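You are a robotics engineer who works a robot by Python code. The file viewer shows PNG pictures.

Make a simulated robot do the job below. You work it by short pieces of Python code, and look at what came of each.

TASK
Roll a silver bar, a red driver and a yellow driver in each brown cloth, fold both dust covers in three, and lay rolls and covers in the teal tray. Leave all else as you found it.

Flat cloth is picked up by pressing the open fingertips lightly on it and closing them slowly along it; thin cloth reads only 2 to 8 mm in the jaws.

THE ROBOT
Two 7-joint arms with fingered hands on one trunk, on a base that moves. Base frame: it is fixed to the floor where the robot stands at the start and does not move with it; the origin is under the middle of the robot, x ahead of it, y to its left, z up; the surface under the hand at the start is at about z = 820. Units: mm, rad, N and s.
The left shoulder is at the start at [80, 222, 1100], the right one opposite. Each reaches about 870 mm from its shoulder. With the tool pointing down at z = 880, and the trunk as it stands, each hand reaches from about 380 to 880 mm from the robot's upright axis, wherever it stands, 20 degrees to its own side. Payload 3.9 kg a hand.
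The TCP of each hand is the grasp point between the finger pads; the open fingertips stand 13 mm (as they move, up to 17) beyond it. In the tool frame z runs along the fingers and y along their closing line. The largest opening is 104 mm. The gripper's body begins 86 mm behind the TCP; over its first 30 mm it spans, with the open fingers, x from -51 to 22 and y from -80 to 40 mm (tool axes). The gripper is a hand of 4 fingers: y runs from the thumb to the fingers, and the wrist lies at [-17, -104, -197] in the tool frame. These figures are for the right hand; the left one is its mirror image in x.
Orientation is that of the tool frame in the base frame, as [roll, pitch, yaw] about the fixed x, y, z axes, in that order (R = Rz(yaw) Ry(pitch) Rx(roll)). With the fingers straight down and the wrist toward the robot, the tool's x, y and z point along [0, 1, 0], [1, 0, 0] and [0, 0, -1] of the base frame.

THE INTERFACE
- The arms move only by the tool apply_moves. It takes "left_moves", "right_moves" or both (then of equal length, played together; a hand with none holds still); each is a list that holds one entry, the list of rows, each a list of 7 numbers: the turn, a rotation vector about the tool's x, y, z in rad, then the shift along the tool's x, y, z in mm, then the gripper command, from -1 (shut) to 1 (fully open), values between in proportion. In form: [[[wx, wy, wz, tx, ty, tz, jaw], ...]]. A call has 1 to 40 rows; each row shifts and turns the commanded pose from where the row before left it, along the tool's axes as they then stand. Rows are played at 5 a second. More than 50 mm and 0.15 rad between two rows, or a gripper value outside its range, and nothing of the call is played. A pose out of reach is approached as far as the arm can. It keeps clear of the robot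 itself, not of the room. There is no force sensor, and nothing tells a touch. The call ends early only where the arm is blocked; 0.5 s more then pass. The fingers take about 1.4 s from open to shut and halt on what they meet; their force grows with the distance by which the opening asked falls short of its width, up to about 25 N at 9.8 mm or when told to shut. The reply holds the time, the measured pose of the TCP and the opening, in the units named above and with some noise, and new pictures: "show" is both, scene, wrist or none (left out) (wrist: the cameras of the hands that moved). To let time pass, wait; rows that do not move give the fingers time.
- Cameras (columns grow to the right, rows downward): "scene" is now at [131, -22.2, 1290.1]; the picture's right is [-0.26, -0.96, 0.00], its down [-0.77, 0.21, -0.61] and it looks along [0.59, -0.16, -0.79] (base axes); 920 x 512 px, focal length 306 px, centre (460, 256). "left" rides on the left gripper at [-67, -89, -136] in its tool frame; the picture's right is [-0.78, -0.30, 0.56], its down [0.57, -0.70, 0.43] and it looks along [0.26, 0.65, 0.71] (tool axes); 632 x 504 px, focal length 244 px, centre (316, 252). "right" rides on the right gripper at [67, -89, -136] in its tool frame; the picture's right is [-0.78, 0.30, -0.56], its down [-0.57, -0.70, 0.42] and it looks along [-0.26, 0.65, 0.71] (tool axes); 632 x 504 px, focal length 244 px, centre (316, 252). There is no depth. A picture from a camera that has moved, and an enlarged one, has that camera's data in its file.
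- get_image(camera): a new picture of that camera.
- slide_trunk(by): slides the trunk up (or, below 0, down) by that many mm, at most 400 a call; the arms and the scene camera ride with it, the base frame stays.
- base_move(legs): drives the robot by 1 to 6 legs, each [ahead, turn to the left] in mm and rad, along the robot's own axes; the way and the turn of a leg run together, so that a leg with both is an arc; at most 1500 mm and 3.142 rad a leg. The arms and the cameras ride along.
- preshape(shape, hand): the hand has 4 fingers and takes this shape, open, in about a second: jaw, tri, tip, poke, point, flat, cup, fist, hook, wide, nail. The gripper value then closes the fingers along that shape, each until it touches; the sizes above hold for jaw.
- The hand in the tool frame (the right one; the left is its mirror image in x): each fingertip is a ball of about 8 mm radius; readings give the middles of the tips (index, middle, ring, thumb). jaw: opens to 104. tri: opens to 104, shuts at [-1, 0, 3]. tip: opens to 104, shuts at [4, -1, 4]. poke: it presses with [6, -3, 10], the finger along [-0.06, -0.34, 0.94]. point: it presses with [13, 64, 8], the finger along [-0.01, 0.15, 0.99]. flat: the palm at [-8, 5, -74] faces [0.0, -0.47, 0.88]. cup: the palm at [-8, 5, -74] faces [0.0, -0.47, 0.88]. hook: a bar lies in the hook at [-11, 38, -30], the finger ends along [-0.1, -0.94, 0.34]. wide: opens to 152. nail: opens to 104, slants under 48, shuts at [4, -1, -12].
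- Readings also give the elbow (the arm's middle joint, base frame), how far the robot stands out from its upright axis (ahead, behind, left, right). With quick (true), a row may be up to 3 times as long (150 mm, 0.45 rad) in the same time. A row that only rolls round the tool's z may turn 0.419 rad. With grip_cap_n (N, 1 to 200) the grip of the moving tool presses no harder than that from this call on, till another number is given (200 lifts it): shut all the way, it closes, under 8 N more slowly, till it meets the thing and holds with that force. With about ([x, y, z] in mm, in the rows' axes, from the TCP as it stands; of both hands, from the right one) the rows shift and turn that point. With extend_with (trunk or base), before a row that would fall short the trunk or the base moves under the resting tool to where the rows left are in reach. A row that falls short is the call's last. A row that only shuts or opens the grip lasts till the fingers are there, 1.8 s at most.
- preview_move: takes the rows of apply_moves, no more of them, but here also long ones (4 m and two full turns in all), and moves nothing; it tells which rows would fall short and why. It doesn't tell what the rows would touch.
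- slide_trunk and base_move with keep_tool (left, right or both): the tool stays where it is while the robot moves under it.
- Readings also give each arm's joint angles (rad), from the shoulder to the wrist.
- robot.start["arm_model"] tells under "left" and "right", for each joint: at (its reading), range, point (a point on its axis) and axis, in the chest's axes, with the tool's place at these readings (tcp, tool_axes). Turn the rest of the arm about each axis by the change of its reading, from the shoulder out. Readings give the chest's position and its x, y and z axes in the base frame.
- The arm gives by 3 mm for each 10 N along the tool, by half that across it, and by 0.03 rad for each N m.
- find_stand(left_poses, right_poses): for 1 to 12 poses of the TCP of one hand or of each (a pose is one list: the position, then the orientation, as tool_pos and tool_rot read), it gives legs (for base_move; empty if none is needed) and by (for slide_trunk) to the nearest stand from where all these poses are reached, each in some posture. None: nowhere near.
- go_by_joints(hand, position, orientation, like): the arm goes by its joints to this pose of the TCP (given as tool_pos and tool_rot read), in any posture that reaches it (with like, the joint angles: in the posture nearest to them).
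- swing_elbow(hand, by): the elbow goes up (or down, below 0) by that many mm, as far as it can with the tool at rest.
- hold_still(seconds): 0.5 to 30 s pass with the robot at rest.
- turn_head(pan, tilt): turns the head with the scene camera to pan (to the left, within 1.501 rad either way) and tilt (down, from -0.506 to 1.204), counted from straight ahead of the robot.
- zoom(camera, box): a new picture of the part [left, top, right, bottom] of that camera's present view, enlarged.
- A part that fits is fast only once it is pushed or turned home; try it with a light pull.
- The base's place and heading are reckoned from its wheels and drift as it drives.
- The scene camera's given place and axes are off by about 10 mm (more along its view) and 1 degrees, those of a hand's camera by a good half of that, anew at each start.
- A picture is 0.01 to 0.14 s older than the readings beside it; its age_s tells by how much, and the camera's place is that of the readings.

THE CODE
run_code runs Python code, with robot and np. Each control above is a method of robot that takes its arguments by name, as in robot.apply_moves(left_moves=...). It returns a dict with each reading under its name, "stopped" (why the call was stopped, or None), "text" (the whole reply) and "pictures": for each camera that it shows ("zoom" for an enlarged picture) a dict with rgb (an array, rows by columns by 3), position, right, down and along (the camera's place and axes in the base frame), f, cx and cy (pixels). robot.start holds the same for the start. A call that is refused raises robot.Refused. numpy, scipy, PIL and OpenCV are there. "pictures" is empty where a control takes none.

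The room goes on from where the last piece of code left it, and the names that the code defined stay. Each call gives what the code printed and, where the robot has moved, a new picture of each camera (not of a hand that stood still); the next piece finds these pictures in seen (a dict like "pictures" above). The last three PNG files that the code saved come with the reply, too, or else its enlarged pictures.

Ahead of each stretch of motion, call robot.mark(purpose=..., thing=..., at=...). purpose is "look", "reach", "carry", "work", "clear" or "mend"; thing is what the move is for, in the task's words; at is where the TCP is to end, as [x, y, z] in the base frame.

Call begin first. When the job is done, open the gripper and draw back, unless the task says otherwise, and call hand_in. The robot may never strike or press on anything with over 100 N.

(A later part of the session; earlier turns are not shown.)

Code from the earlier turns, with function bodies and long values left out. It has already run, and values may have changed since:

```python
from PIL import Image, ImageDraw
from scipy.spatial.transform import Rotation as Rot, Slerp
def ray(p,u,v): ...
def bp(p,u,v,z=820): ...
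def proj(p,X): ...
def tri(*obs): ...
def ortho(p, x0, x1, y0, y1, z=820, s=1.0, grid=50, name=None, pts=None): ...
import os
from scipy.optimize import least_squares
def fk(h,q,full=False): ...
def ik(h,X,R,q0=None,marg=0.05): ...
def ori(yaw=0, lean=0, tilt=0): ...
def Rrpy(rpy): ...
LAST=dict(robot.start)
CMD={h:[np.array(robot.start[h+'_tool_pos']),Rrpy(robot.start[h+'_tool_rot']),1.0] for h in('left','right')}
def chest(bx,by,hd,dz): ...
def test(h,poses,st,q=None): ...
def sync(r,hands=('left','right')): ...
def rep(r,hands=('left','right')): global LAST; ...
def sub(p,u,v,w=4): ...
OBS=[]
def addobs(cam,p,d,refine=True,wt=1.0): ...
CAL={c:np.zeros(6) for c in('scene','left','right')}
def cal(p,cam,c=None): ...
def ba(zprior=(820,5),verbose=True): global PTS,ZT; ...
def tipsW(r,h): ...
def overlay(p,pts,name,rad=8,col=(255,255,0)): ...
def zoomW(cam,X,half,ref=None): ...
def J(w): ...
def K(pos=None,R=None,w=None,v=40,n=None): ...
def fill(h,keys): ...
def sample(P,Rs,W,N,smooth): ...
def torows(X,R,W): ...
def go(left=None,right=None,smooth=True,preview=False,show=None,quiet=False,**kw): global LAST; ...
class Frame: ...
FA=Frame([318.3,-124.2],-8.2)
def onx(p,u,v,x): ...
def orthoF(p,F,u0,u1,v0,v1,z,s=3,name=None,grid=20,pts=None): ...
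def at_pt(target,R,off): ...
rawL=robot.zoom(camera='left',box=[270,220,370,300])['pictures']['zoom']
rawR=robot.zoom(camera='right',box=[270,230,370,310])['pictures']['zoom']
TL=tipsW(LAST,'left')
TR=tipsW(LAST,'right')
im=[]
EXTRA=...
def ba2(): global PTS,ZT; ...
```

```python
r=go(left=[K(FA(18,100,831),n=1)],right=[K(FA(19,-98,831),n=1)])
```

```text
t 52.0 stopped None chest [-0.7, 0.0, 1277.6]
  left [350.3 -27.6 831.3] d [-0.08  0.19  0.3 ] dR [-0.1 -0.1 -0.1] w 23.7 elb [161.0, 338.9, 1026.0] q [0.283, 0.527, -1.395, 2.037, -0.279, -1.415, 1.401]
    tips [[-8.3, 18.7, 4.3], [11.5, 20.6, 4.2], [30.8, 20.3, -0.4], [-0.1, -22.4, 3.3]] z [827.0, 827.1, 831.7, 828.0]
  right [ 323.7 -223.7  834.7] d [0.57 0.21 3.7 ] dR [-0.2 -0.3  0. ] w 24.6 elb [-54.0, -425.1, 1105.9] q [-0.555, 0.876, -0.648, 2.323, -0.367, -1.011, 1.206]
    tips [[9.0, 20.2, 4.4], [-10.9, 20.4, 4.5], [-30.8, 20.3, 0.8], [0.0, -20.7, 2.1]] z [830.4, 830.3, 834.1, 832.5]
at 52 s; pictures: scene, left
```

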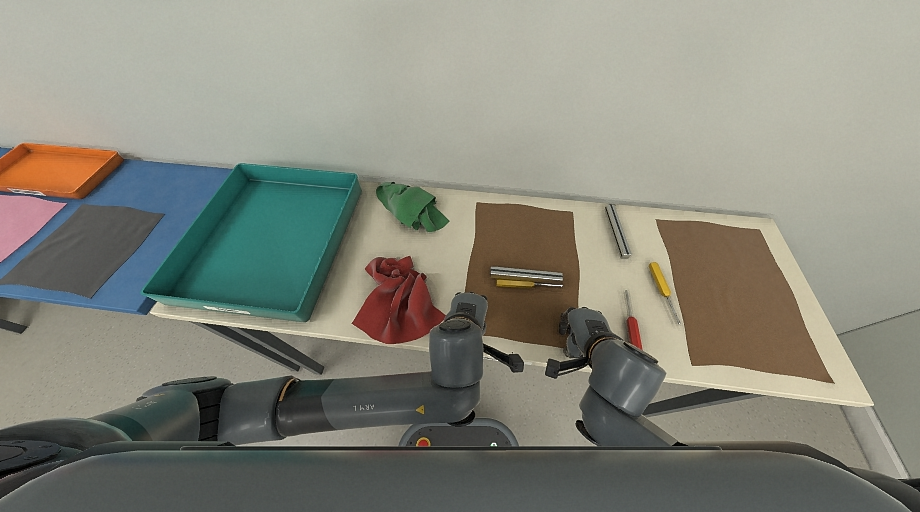

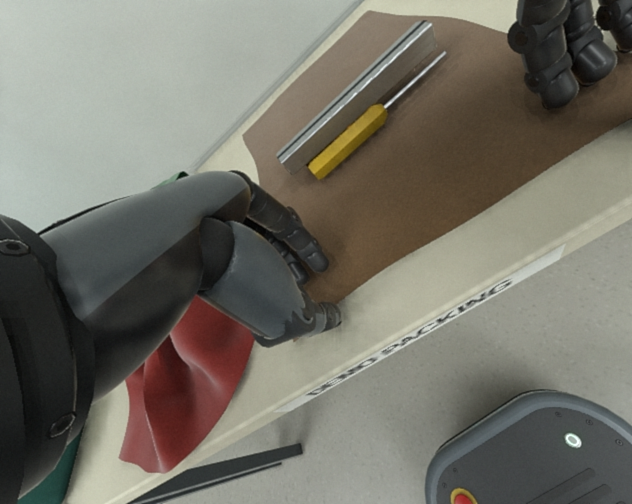

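```python
r=go(left=[K(FA(18,100,827.5),FA.R(0,-2.5),n=2)],right=[K(FA(19,-98,831.3),FA.R(0,-4),n=2)])
for h,nm in(('left','a'),('right','b')):
    z=zoomW(h,CMD[h][0]+[0,0,-5],45);Image.fromarray(z['rgb']).save(nm+'.png')
```

```text
t 52.9 stopped None chest [-1.5, 0.4, 1277.6]
  left [349.7 -28.  830.6] d [-0.68 -0.21  3.1 ] dR [-0.4 -0.1 -0.1] w 23.7 elb [157.9, 340.8, 1025.7] q [0.274, 0.536, -1.412, 2.028, -0.34, -1.391, 1.429]
    tips [[-8.3, 18.7, 4.3], [11.5, 20.6, 4.2], [30.8, 20.3, -0.4], [-0.5, -20.8, 2.9]] z [827.2, 827.3, 831.7, 826.8]
  right [ 322.3 -222.5  835.9] d [-0.83  1.41  4.6 ] dR [0.  0.2 0.1] w 24.8 elb [-66.1, -419.9, 1108.0] q [-0.6, 0.859, -0.644, 2.306, -0.48, -0.946, 1.25]
    tips [[9.0, 20.2, 4.4], [-10.9, 20.4, 4.5], [-30.8, 20.3, 0.8], [-1.6, -19.8, 2.6]] z [832.9, 832.8, 836.5, 832.0]
at 53 s; pictures: scene, right, a.png, b.png
```

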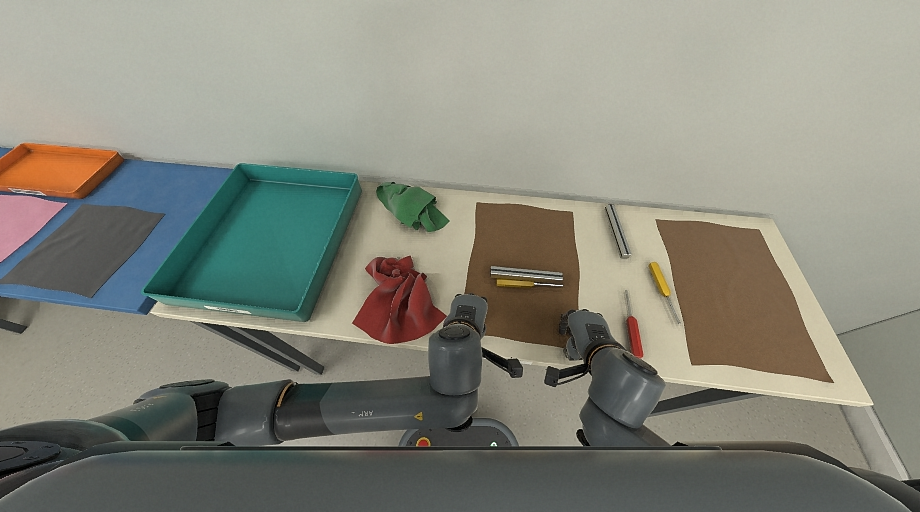

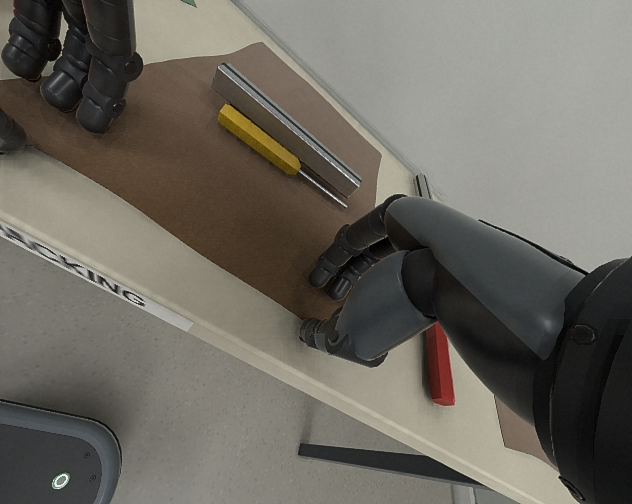

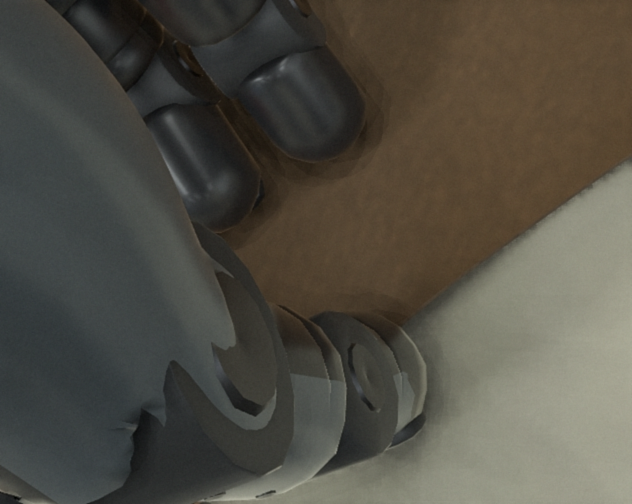

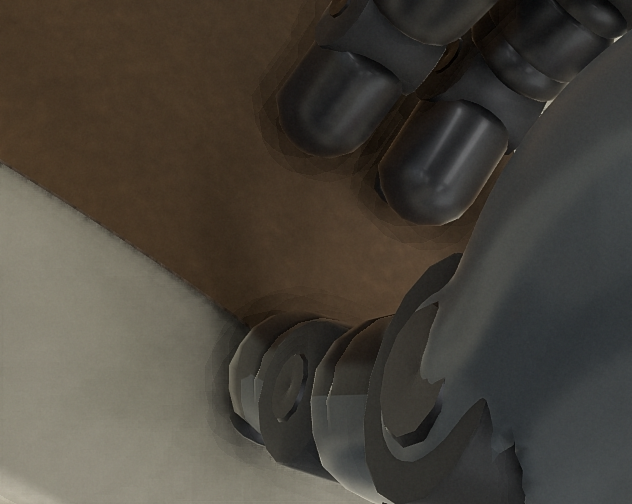

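```python
robot.mark(purpose='work',thing='brown cloth',at=FA(27,-98,833).tolist())
r=go(left=[K(FA(18,100,828),FA.R(0,1.5),n=1),K(FA(27,100,828),w=2,n=5),K(w=0,n=1)],right=[K(FA(19,-98,833),FA.R(0,.5),n=1),K(FA(28,-98,833),w=2,n=5),K(w=0,n=1)],grip_cap_n=15,smooth=False)
for h,nm in(('left','a'),('right','b')):
    z=zoomW(h,CMD[h][0]+[0,0,-5],45);Image.fromarray(z['rgb']).save(nm+'.png')
```

```text
t 55.2 stopped None chest [-0.4, 0.2, 1277.3]
  left [359.3 -28.5 829.2] d [0.01 0.57 1.2 ] dR [-0.2  0.1 -0.1] w 2.5 elb [166.0, 335.0, 1026.0] q [0.295, 0.513, -1.365, 2.019, -0.225, -1.41, 1.374]
    tips [[-7.1, 7.0, 2.5], [11.3, 7.1, 2.0], [29.8, 4.7, 0.7], [1.0, -1.2, -0.1]] z [826.5, 827.0, 828.3, 829.3]
  right [ 331.9 -224.7  835.1] d [-0.14  0.49  2.1 ] dR [-0.  -0.3  0.2] w 0.0 elb [-47.0, -426.1, 1101.9] q [-0.527, 0.874, -0.639, 2.318, -0.321, -1.021, 1.182]
    tips [[7.2, 4.1, 3.9], [-11.2, 1.6, 3.0], [-28.3, 1.2, 1.3], [-1.0, -5.5, 2.6]] z [831.2, 832.1, 833.8, 832.5]
at 55 s; pictures: scene, right, left, a.png, b.png
```

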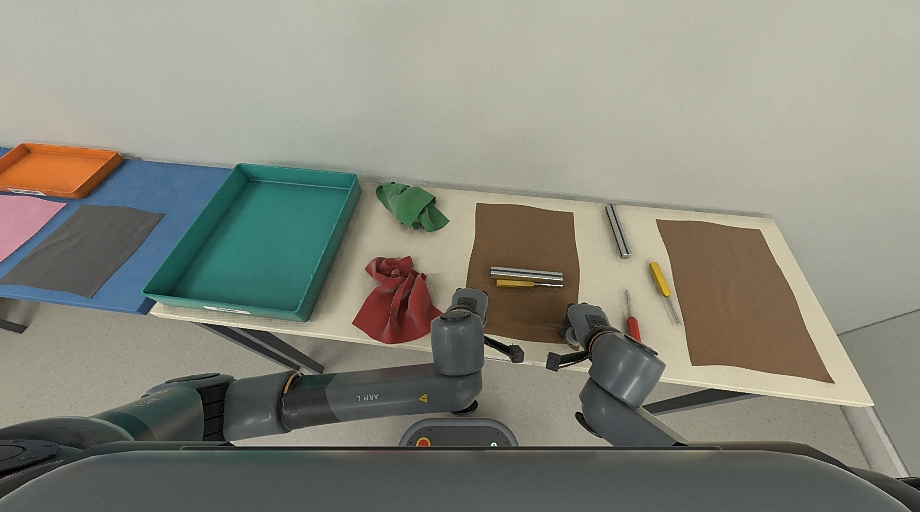

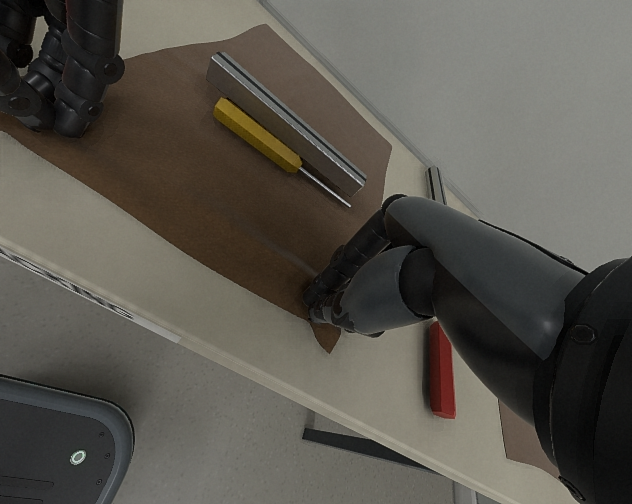

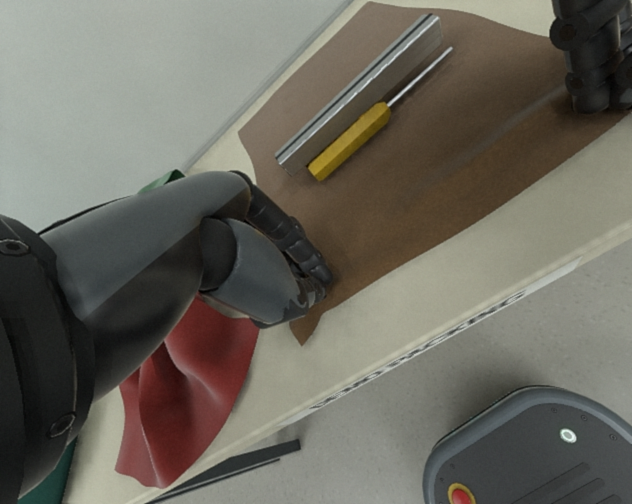

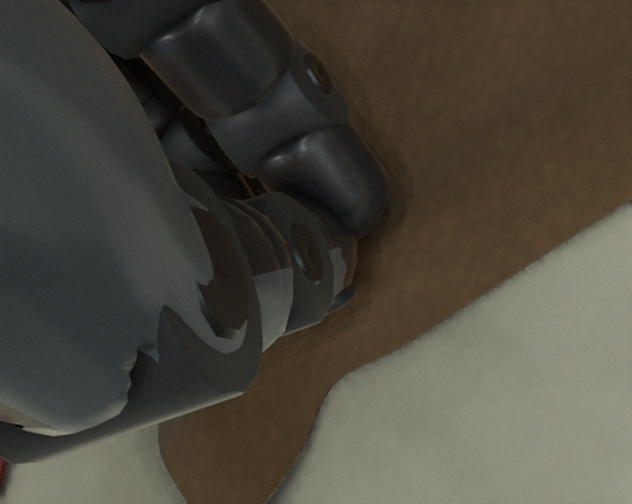

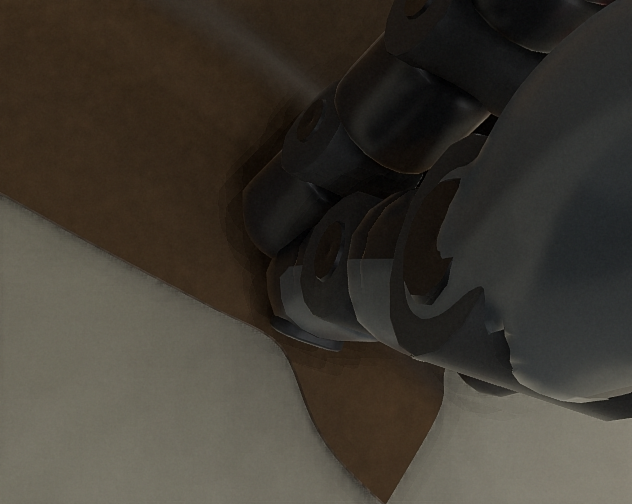

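```python
def cross(half=70,dz=0):
    im=[]
    for h in('left','right'):
        o='right' if h=='left' else 'left'
        im.append(zoomW(o,CMD[h][0]+[0,0,dz],half)['rgb'])
    Image.fromarray(np.hstack(im)).save('x.png')
def own(half=50,dz=0):
    Image.fromarray(np.hstack([zoomW(h,CMD[h][0]+[0,0,dz],half)['rgb'] for h in('left','right')])).save('w.png')
cross();os.rename('x.png','a.png')
r=go(left=[K(FA(30,100,851),FA.R(0,5),n=3)],right=[K(FA(31,-98,856),FA.R(0,5),n=3)])
cross();own(70)
```

```text
t 56.6 stopped None chest [0.5, -0.3, 1277.8]
  left [362.5 -29.4 850.8] d [ 0.24  0.1  -0.2 ] dR [-0.3 -0.1  0. ] w 0.0 elb [176.9, 331.9, 1028.0] q [0.326, 0.503, -1.319, 2.075, -0.113, -1.489, 1.325]
    tips [[-7.0, 6.0, 4.3], [11.0, 5.9, 3.8], [30.3, 3.7, 0.3], [1.2, -2.9, 1.5]] z [846.0, 846.5, 850.0, 849.5]
  right [ 335.5 -225.7  856.1] d [ 0.49 -0.08  0.1 ] dR [-0.1  0.1 -0.1] w 0.0 elb [-26.0, -438.0, 1106.1] q [-0.463, 0.922, -0.613, 2.402, -0.133, -1.155, 1.127]
    tips [[7.5, 5.4, 5.6], [-11.1, 3.2, 4.3], [-30.1, 4.1, 0.3], [0.7, -6.1, 3.9]] z [850.0, 851.6, 855.5, 852.8]
at 61 s; pictures: scene, right, left, a.png, x.png, w.png
```

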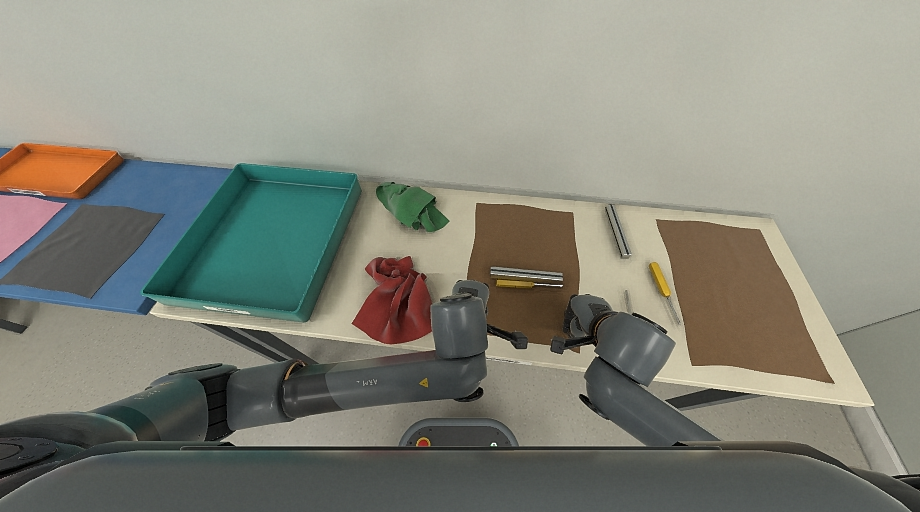

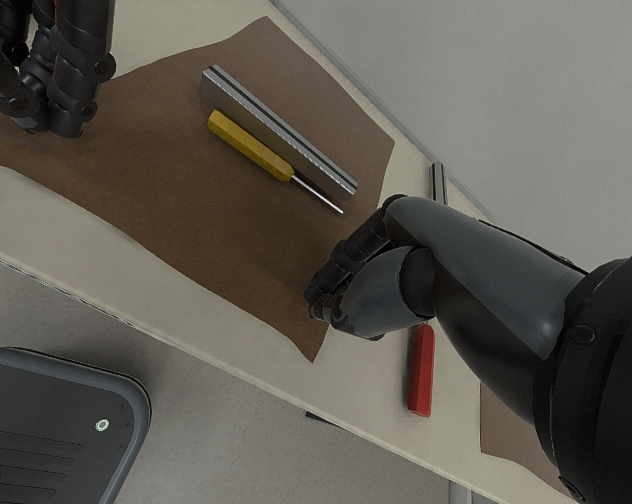

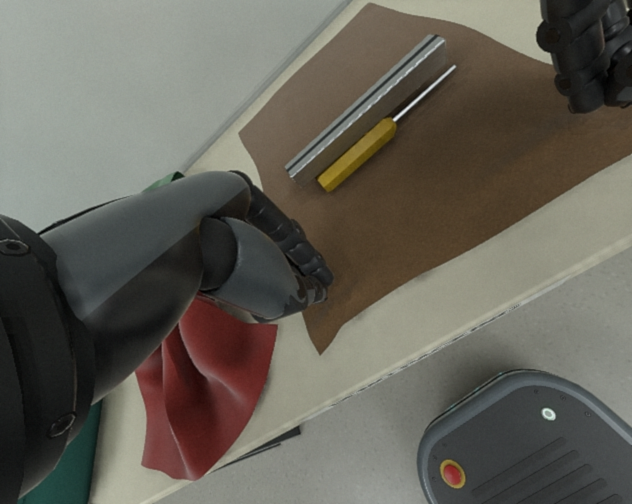

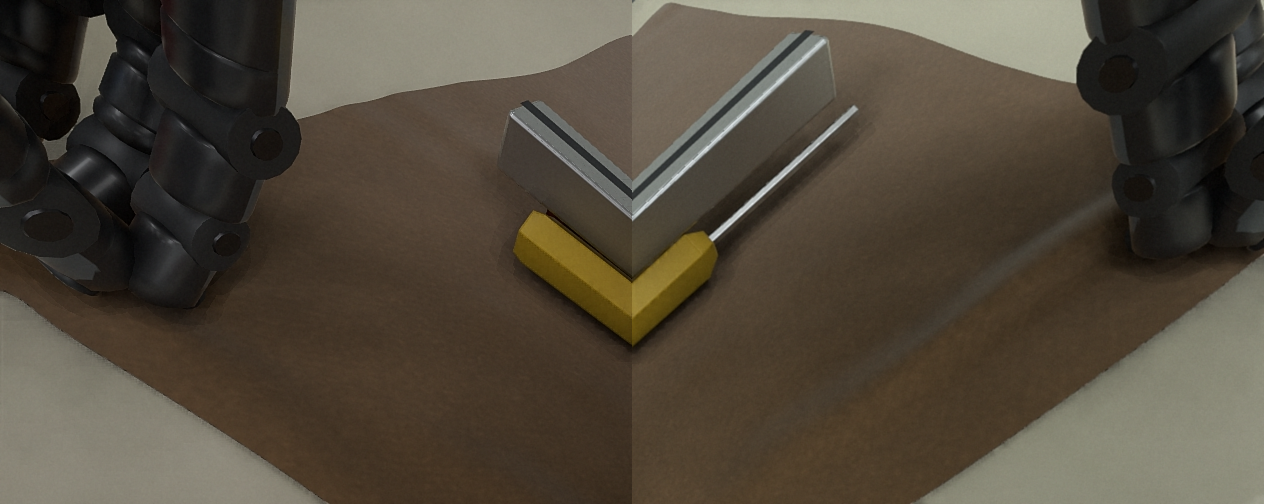

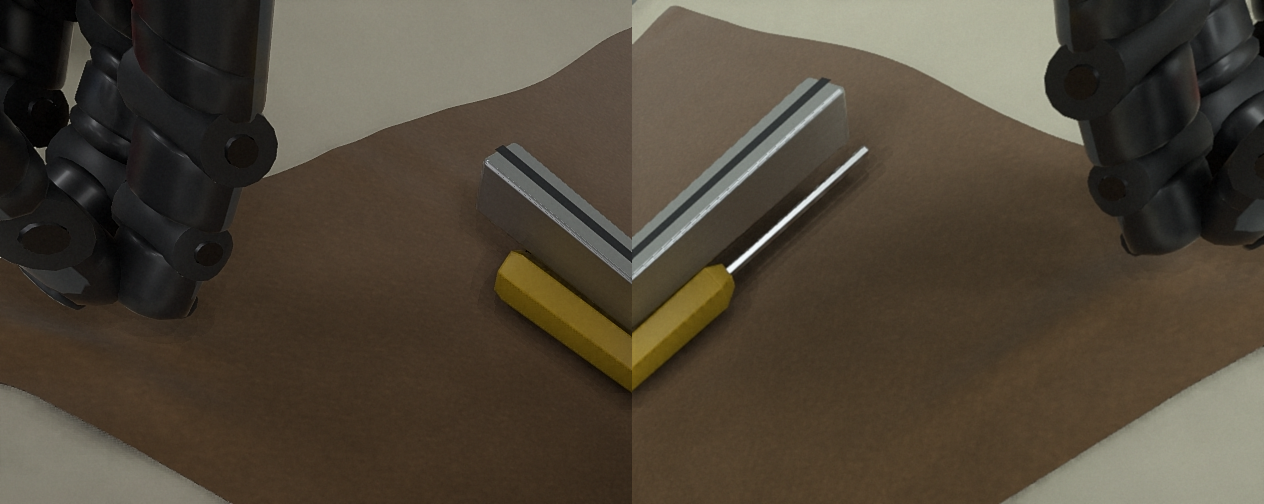

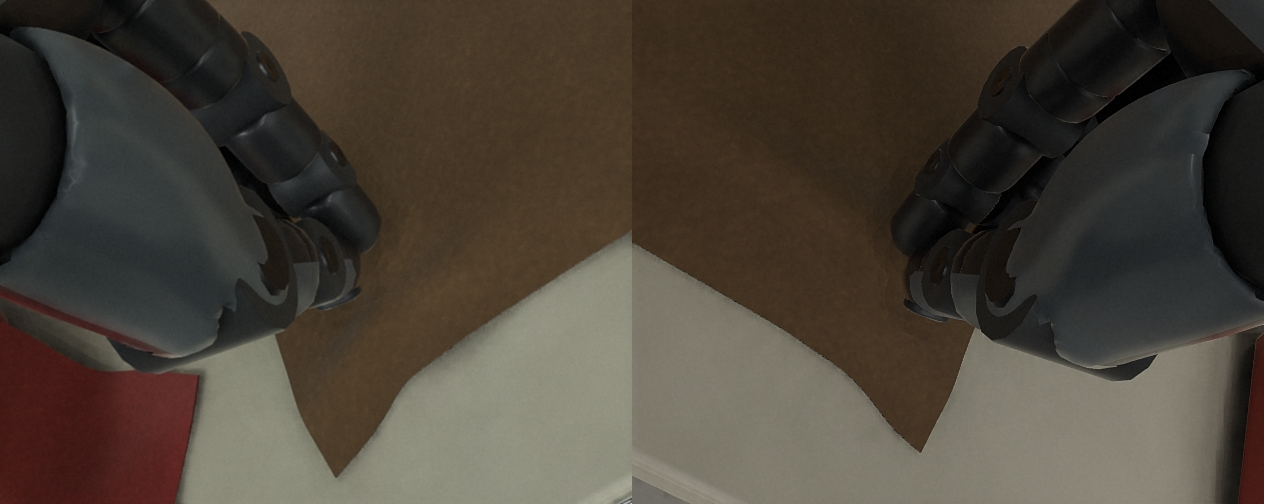

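```python
robot.mark(purpose='mend',thing='brown cloth',at=FA(48,-96,833).tolist())
r=go(left=[K(FA(46,98,842),FA.R(0,1),60,n=4),K(FA(47,98,828),n=3)],right=[K(FA(49,-94,847),FA.R(0,.5),60,n=4),K(FA(50,-94,832.5),n=3)])
cross(80);os.rename('x.png','a.png')
r=go(left=[K(FA(52,98,828),w=32,n=6)],right=[K(FA(55,-94,832.5),w=32,n=6)])
cross(80);own(70)
```

```text
t 64.0 stopped None chest [-0.9, 0.1, 1277.8]
  left [378.9 -33.5 829.8] d [0.1  0.41 1.8 ] dR [ 0.1 -0.3 -0.1] w 58.2 elb [177.2, 327.9, 1027.1] q [0.33, 0.489, -1.346, 1.974, -0.202, -1.395, 1.363]
    tips [[-9.9, 37.3, 4.0], [10.3, 36.6, 3.3], [32.6, 37.8, 1.0], [-0.4, -38.5, 3.2]] z [825.3, 826.1, 828.4, 827.1]
  right [ 354.7 -223.6  834.9] d [0.32 0.77 2.4 ] dR [-0.  -0.2 -0.1] w 58.9 elb [-26.0, -426.0, 1091.0] q [-0.442, 0.859, -0.644, 2.286, -0.258, -1.054, 1.164]
    tips [[10.2, 36.8, 3.9], [-11.0, 37.2, 4.2], [-33.9, 36.9, 0.6], [-0.2, -38.9, 2.9]] z [830.8, 830.5, 834.1, 832.2]
t 67.0 stopped None chest [-1.0, 0.1, 1277.8]
  left [383.  -34.7 829.2] d [-0.75 -0.08  1.2 ] dR [-0.  -0.2 -0.1] w 25.8 elb [178.8, 326.0, 1026.9] q [0.335, 0.483, -1.339, 1.963, -0.192, -1.389, 1.36]
    tips [[-8.5, 19.0, 3.4], [11.7, 20.3, 2.9], [30.8, 15.2, 0.6], [-0.5, -16.7, 1.4]] z [825.5, 826.0, 828.4, 828.0]
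  right [ 358.7 -224.1  835.2] d [-0.63  0.98  2.7 ] dR [ 0.1 -0.1 -0.1] w 30.4 elb [-23.0, -424.8, 1089.1] q [-0.428, 0.857, -0.642, 2.279, -0.244, -1.058, 1.157]
    tips [[8.5, 23.2, 4.2], [-11.2, 23.3, 3.8], [-31.5, 22.3, 1.2], [-0.1, -23.1, 2.7]] z [830.9, 831.2, 833.8, 832.7]
at 68 s; pictures: scene, right, left, a.png, x.png, w.png
```

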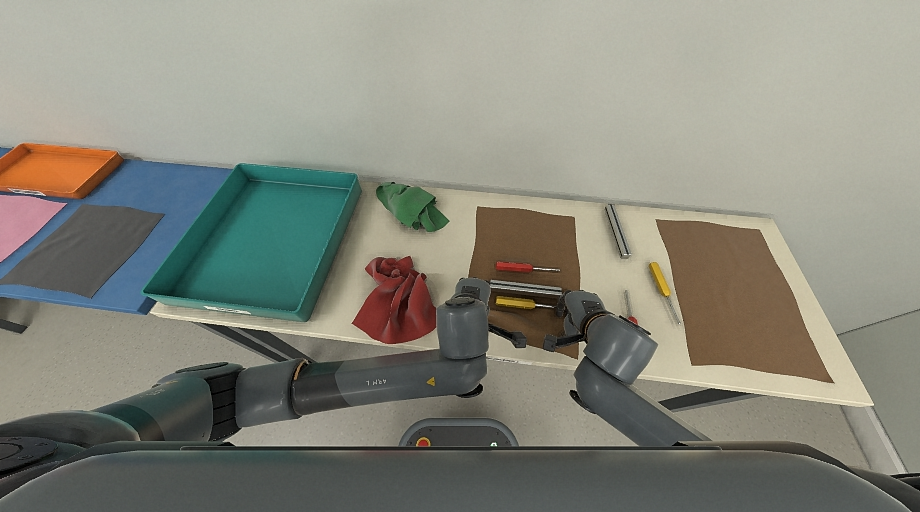

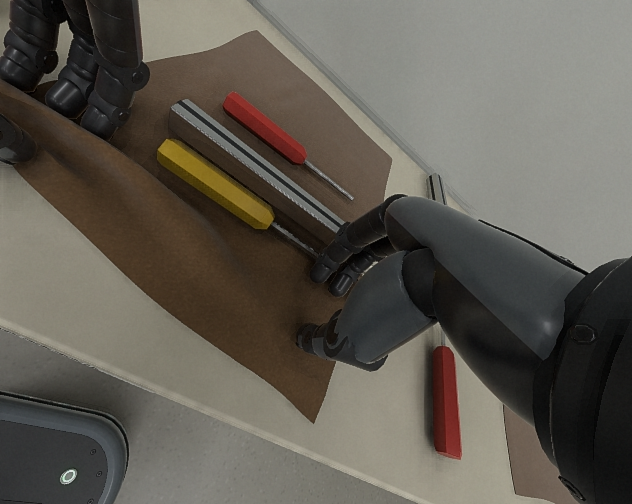

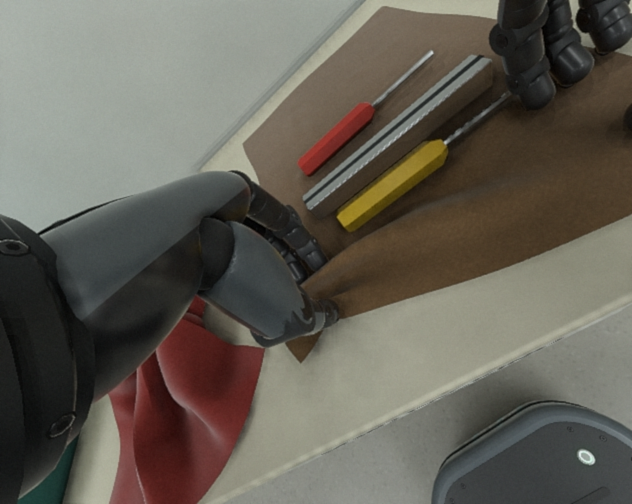

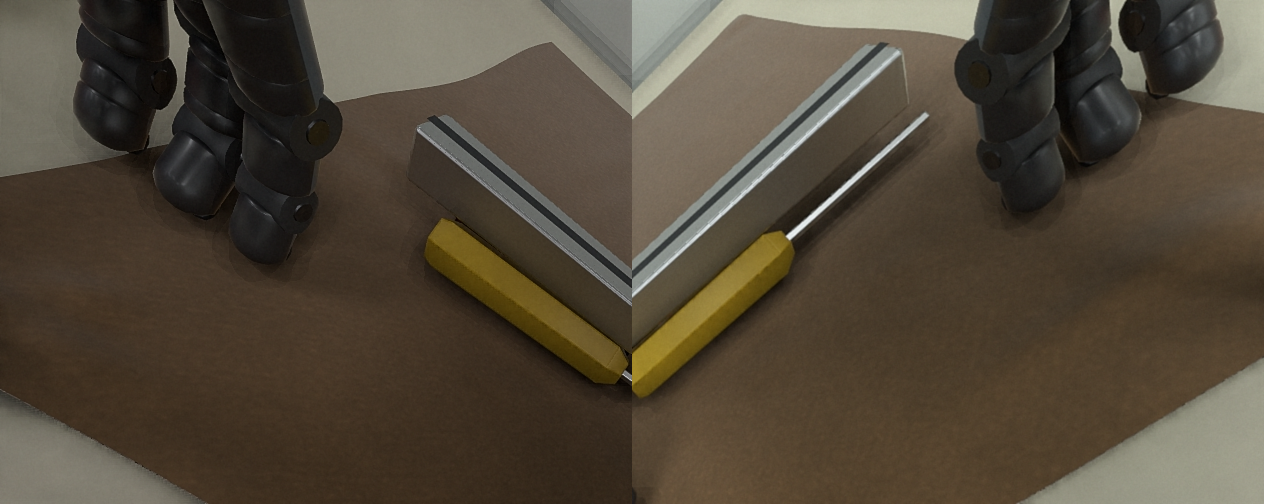

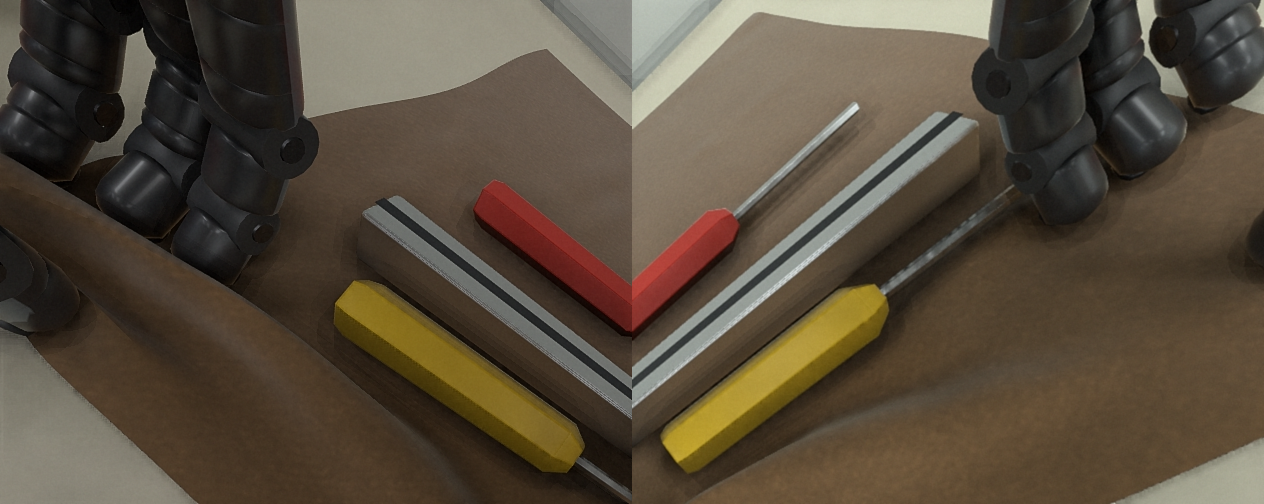

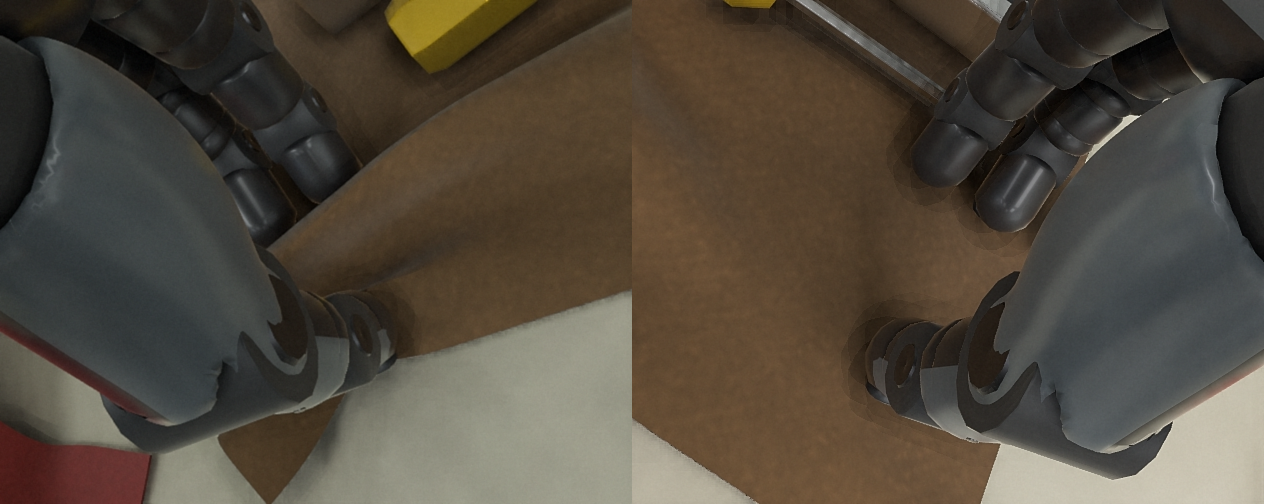

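```python
ZC=zoomW('scene',FA(170,0,830),230)
T=np.r_[tipsW(LAST,'left'),tipsW(LAST,'right')]
orthoF(ZC,FA,-60,400,-170,170,ZT+5,s=2.2,name='a.png',pts=T)
orthoF(cal(seen['left'],'left'),FA,-50,230,-160,160,ZT+1,s=3,name='b.png',pts=T)
orthoF(cal(seen['right'],'right'),FA,-50,230,-160,160,ZT+3,s=3,name='c.png',pts=T)
```

```text
at 68 s; pictures: a.png, b.png, c.png
```

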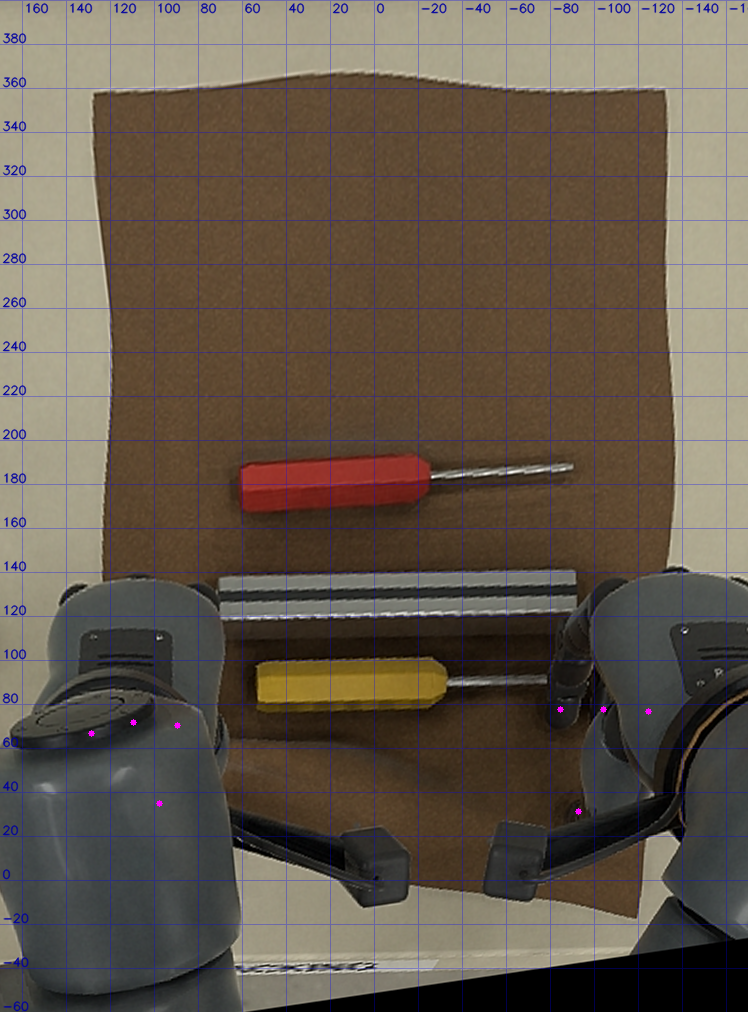

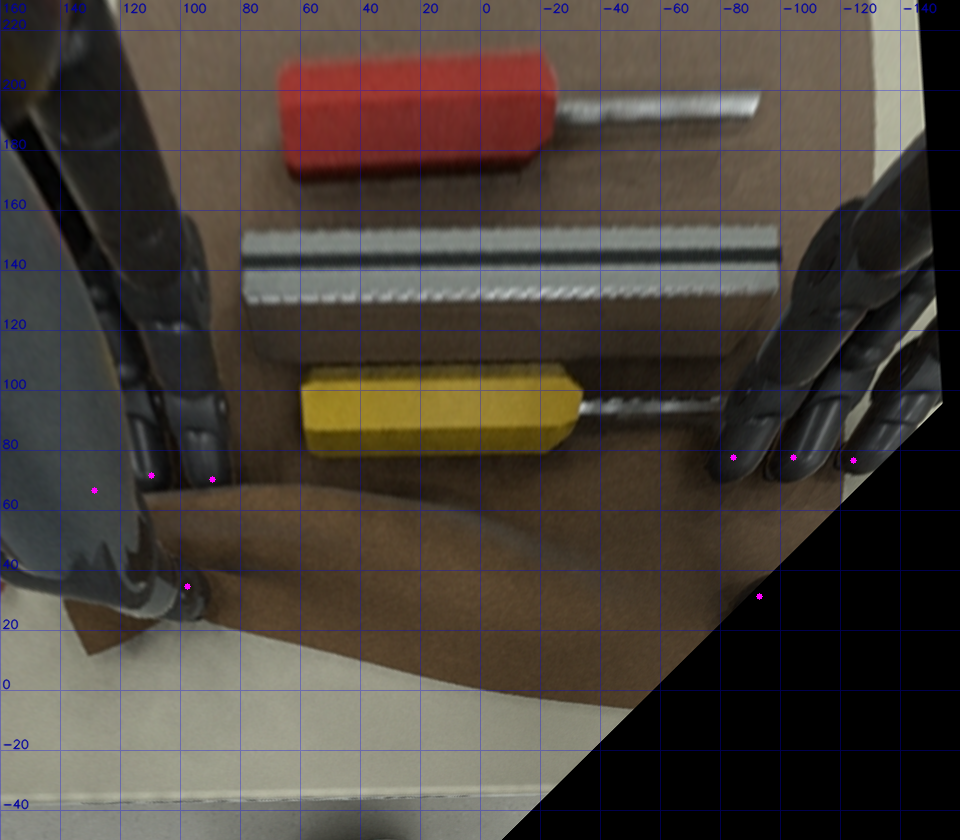

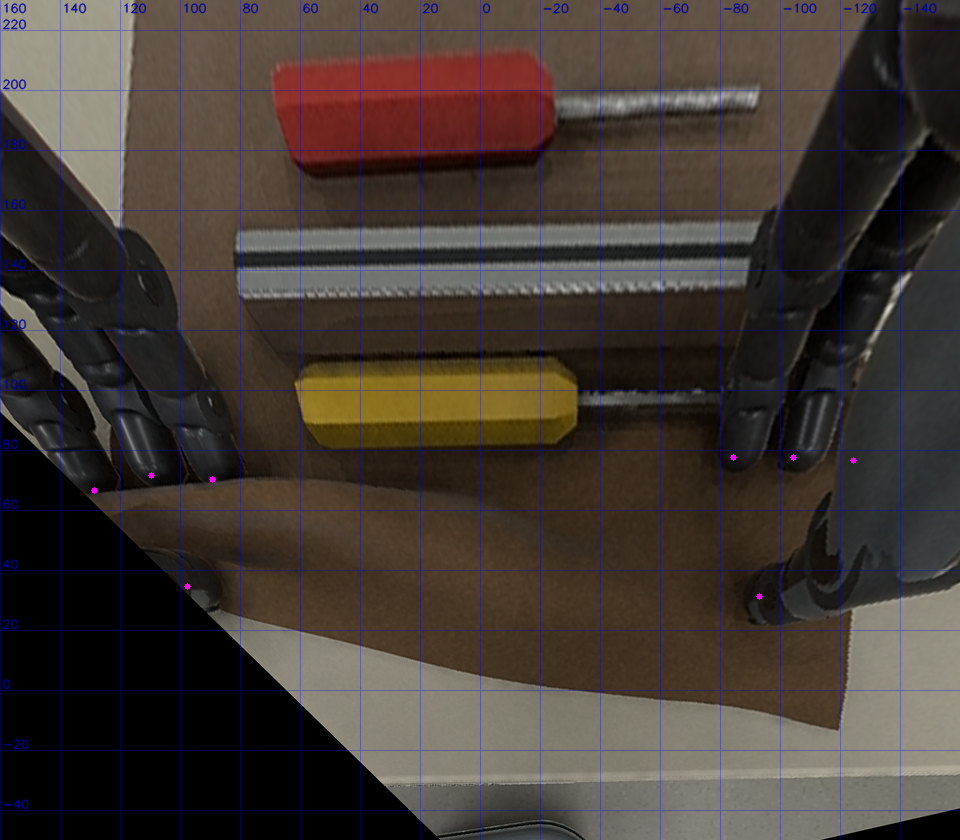

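```python
r=go(left=[K(FA(58,98,828),w=8,n=3),K(FA(60,98,828),w=0,n=2),K(n=1),K(n=2)],right=[K(FA(53,-94,843),n=2),K(FA(30,-98,843),FA.R(0,-.8),46,n=3),K(FA(29,-98,838),n=1),K(FA(29,-98,832),n=2)],smooth=False)
r=go(right=[K(FA(37,-98,832),w=22,n=5)])
cross(80);own(70)
```

```text
t 69.8 stopped None chest [-0.5, -0.0, 1276.7]
  left [391.5 -35.6 829. ] d [-0.16  0.16  1.  ] dR [ 0.1 -0.1 -0.1] w 9.4 elb [185.9, 324.9, 1029.0] q [0.36, 0.482, -1.333, 1.95, -0.166, -1.384, 1.36]
    tips [[-8.2, 10.3, 3.2], [11.5, 8.7, 2.1], [29.8, 7.3, 1.5], [-1.5, -2.9, 0.0]] z [825.6, 826.8, 827.4, 829.0]
  right [ 332.9 -224.6  834.7] d [-0.13  0.73  2.7 ] dR [ 0.3  0.2 -0.2] w 45.1 elb [-47.1, -426.9, 1103.0] q [-0.529, 0.88, -0.644, 2.314, -0.344, -1.012, 1.206]
    tips [[10.1, 30.5, 3.7], [-11.2, 31.7, 3.0], [-32.0, 31.5, 1.3], [-0.4, -32.0, 2.9]] z [831.4, 832.0, 833.6, 831.5]
t 71.3 stopped None chest [-0.2, -0.0, 1276.6]
  right [ 340.2 -225.4  833.1] d [-0.74  1.08  1.1 ] dR [ 0.3  0.2 -0.2] w 17.2 elb [-41.0, -426.0, 1099.0] q [-0.506, 0.873, -0.642, 2.3, -0.325, -1.016, 1.197]
    tips [[7.9, 11.7, 1.6], [-10.7, 16.1, 1.4], [-30.7, 14.4, -0.4], [0.7, -4.9, -0.6]] z [831.7, 831.8, 833.5, 833.7]
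at 72 s; pictures: scene, right, left, x.png, w.png
```

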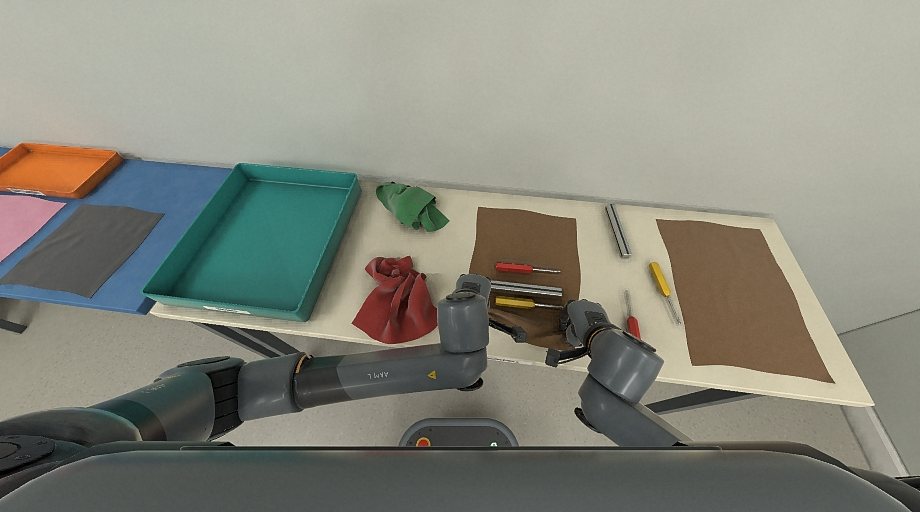

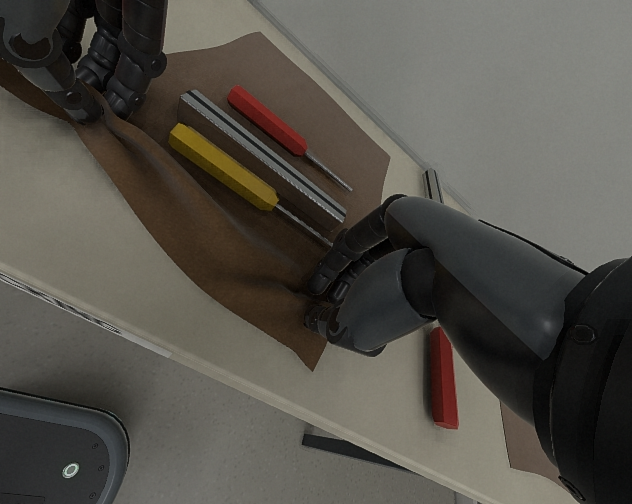

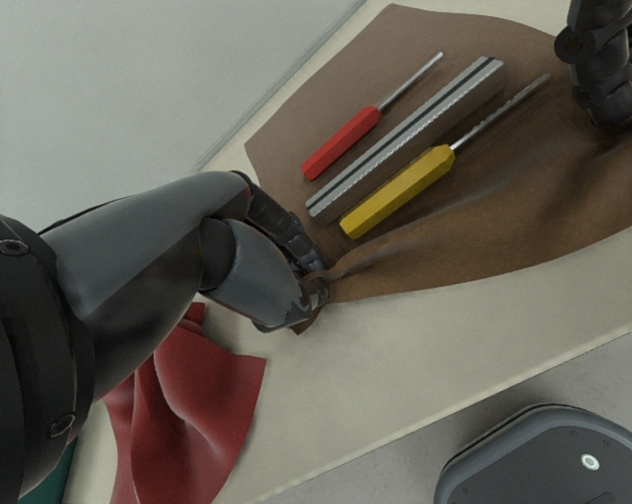

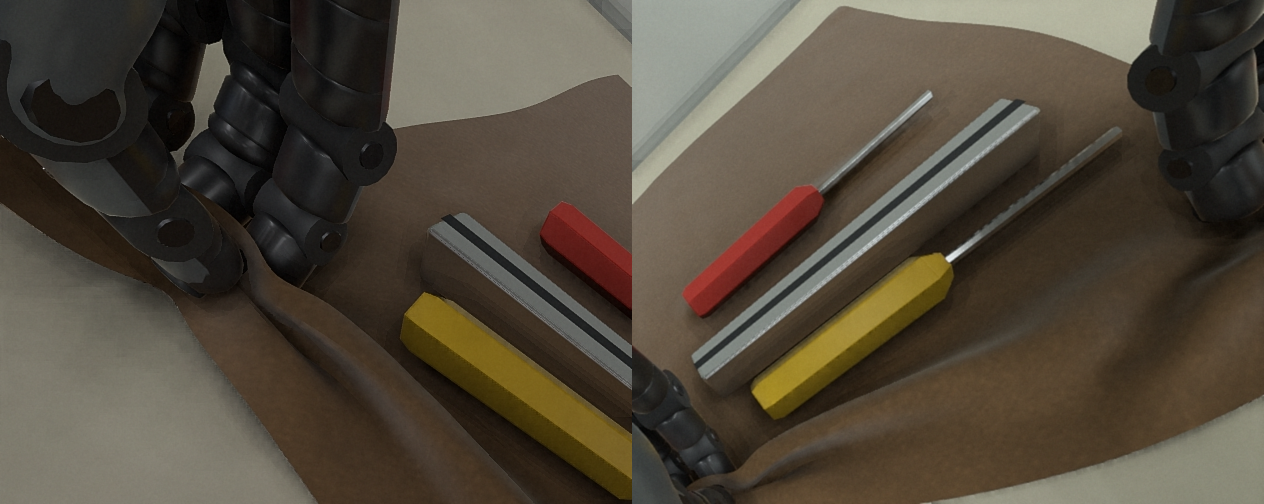

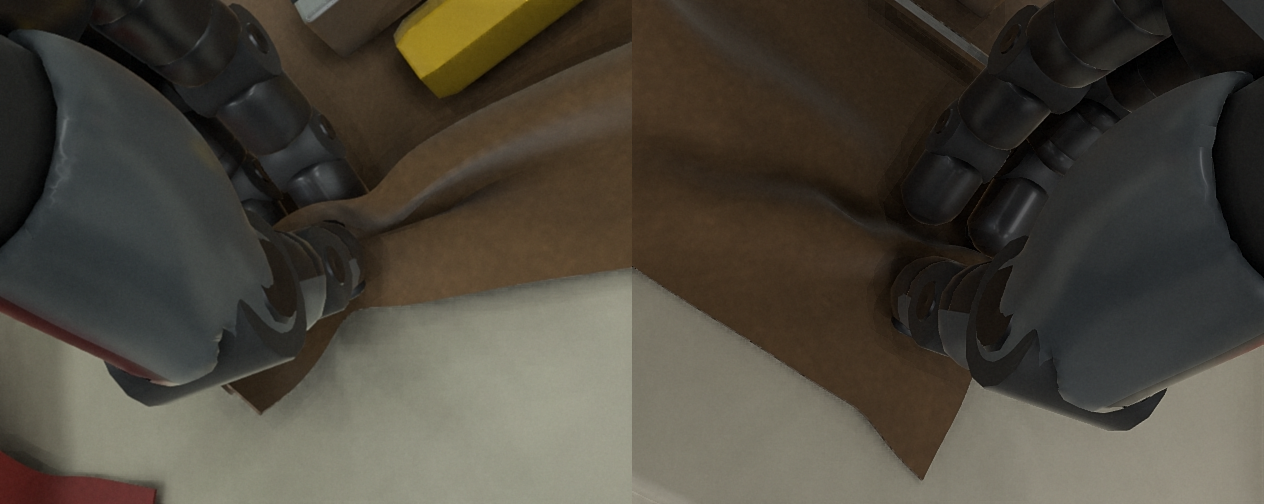

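```python
r=go(right=[K(FA(34,-98,830.5),FA.R(0,1),w=4,n=3),K(w=0,n=1)])
cross(70);os.rename('x.png','a.png')
r=go(left=[K(FA(62,98,843),FA.R(0,4),n=2)],right=[K(FA(37,-98,848),FA.R(0,4),n=2)])
cross(80);own(70)
```

```text
t 73.2 stopped None chest [-0.4, 0.2, 1276.6]
  right [ 338.2 -225.2  833.7] d [0.23 0.85 3.2 ] dR [ 0.1 -0.2  0. ] w 10.6 elb [-38.0, -428.2, 1099.0] q [-0.496, 0.881, -0.642, 2.311, -0.286, -1.035, 1.18]
    tips [[8.0, 10.2, 3.1], [-10.6, 13.6, 1.9], [-30.1, 8.2, 1.0], [0.7, -4.2, -0.2]] z [830.5, 831.6, 832.5, 834.0]
t 74.0 stopped None chest [0.4, -0.2, 1276.9]
  left [393.9 -36.1 842.7] d [ 0.26 -0.06 -0.3 ] dR [-0.  -0.2  0. ] w 9.4 elb [192.1, 321.2, 1029.9] q [0.377, 0.469, -1.293, 1.983, -0.082, -1.44, 1.312]
    tips [[-8.2, 10.3, 3.2], [11.5, 8.7, 2.1], [29.8, 7.3, 1.5], [-1.5, -2.9, 0.0]] z [838.8, 840.0, 840.7, 842.9]
  right [ 340.4 -226.1  848.1] d [-0.54  0.38  0.1 ] dR [-0.3  0.   0. ] w 8.5 elb [-25.9, -435.0, 1100.0] q [-0.456, 0.906, -0.623, 2.368, -0.162, -1.129, 1.129]
    tips [[8.0, 10.2, 3.1], [-10.7, 11.6, 3.6], [-30.0, 7.8, 1.2], [0.3, -4.0, 0.5]] z [844.3, 843.8, 846.5, 847.9]
at 75 s; pictures: scene, right, left, a.png, x.png, w.png
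```

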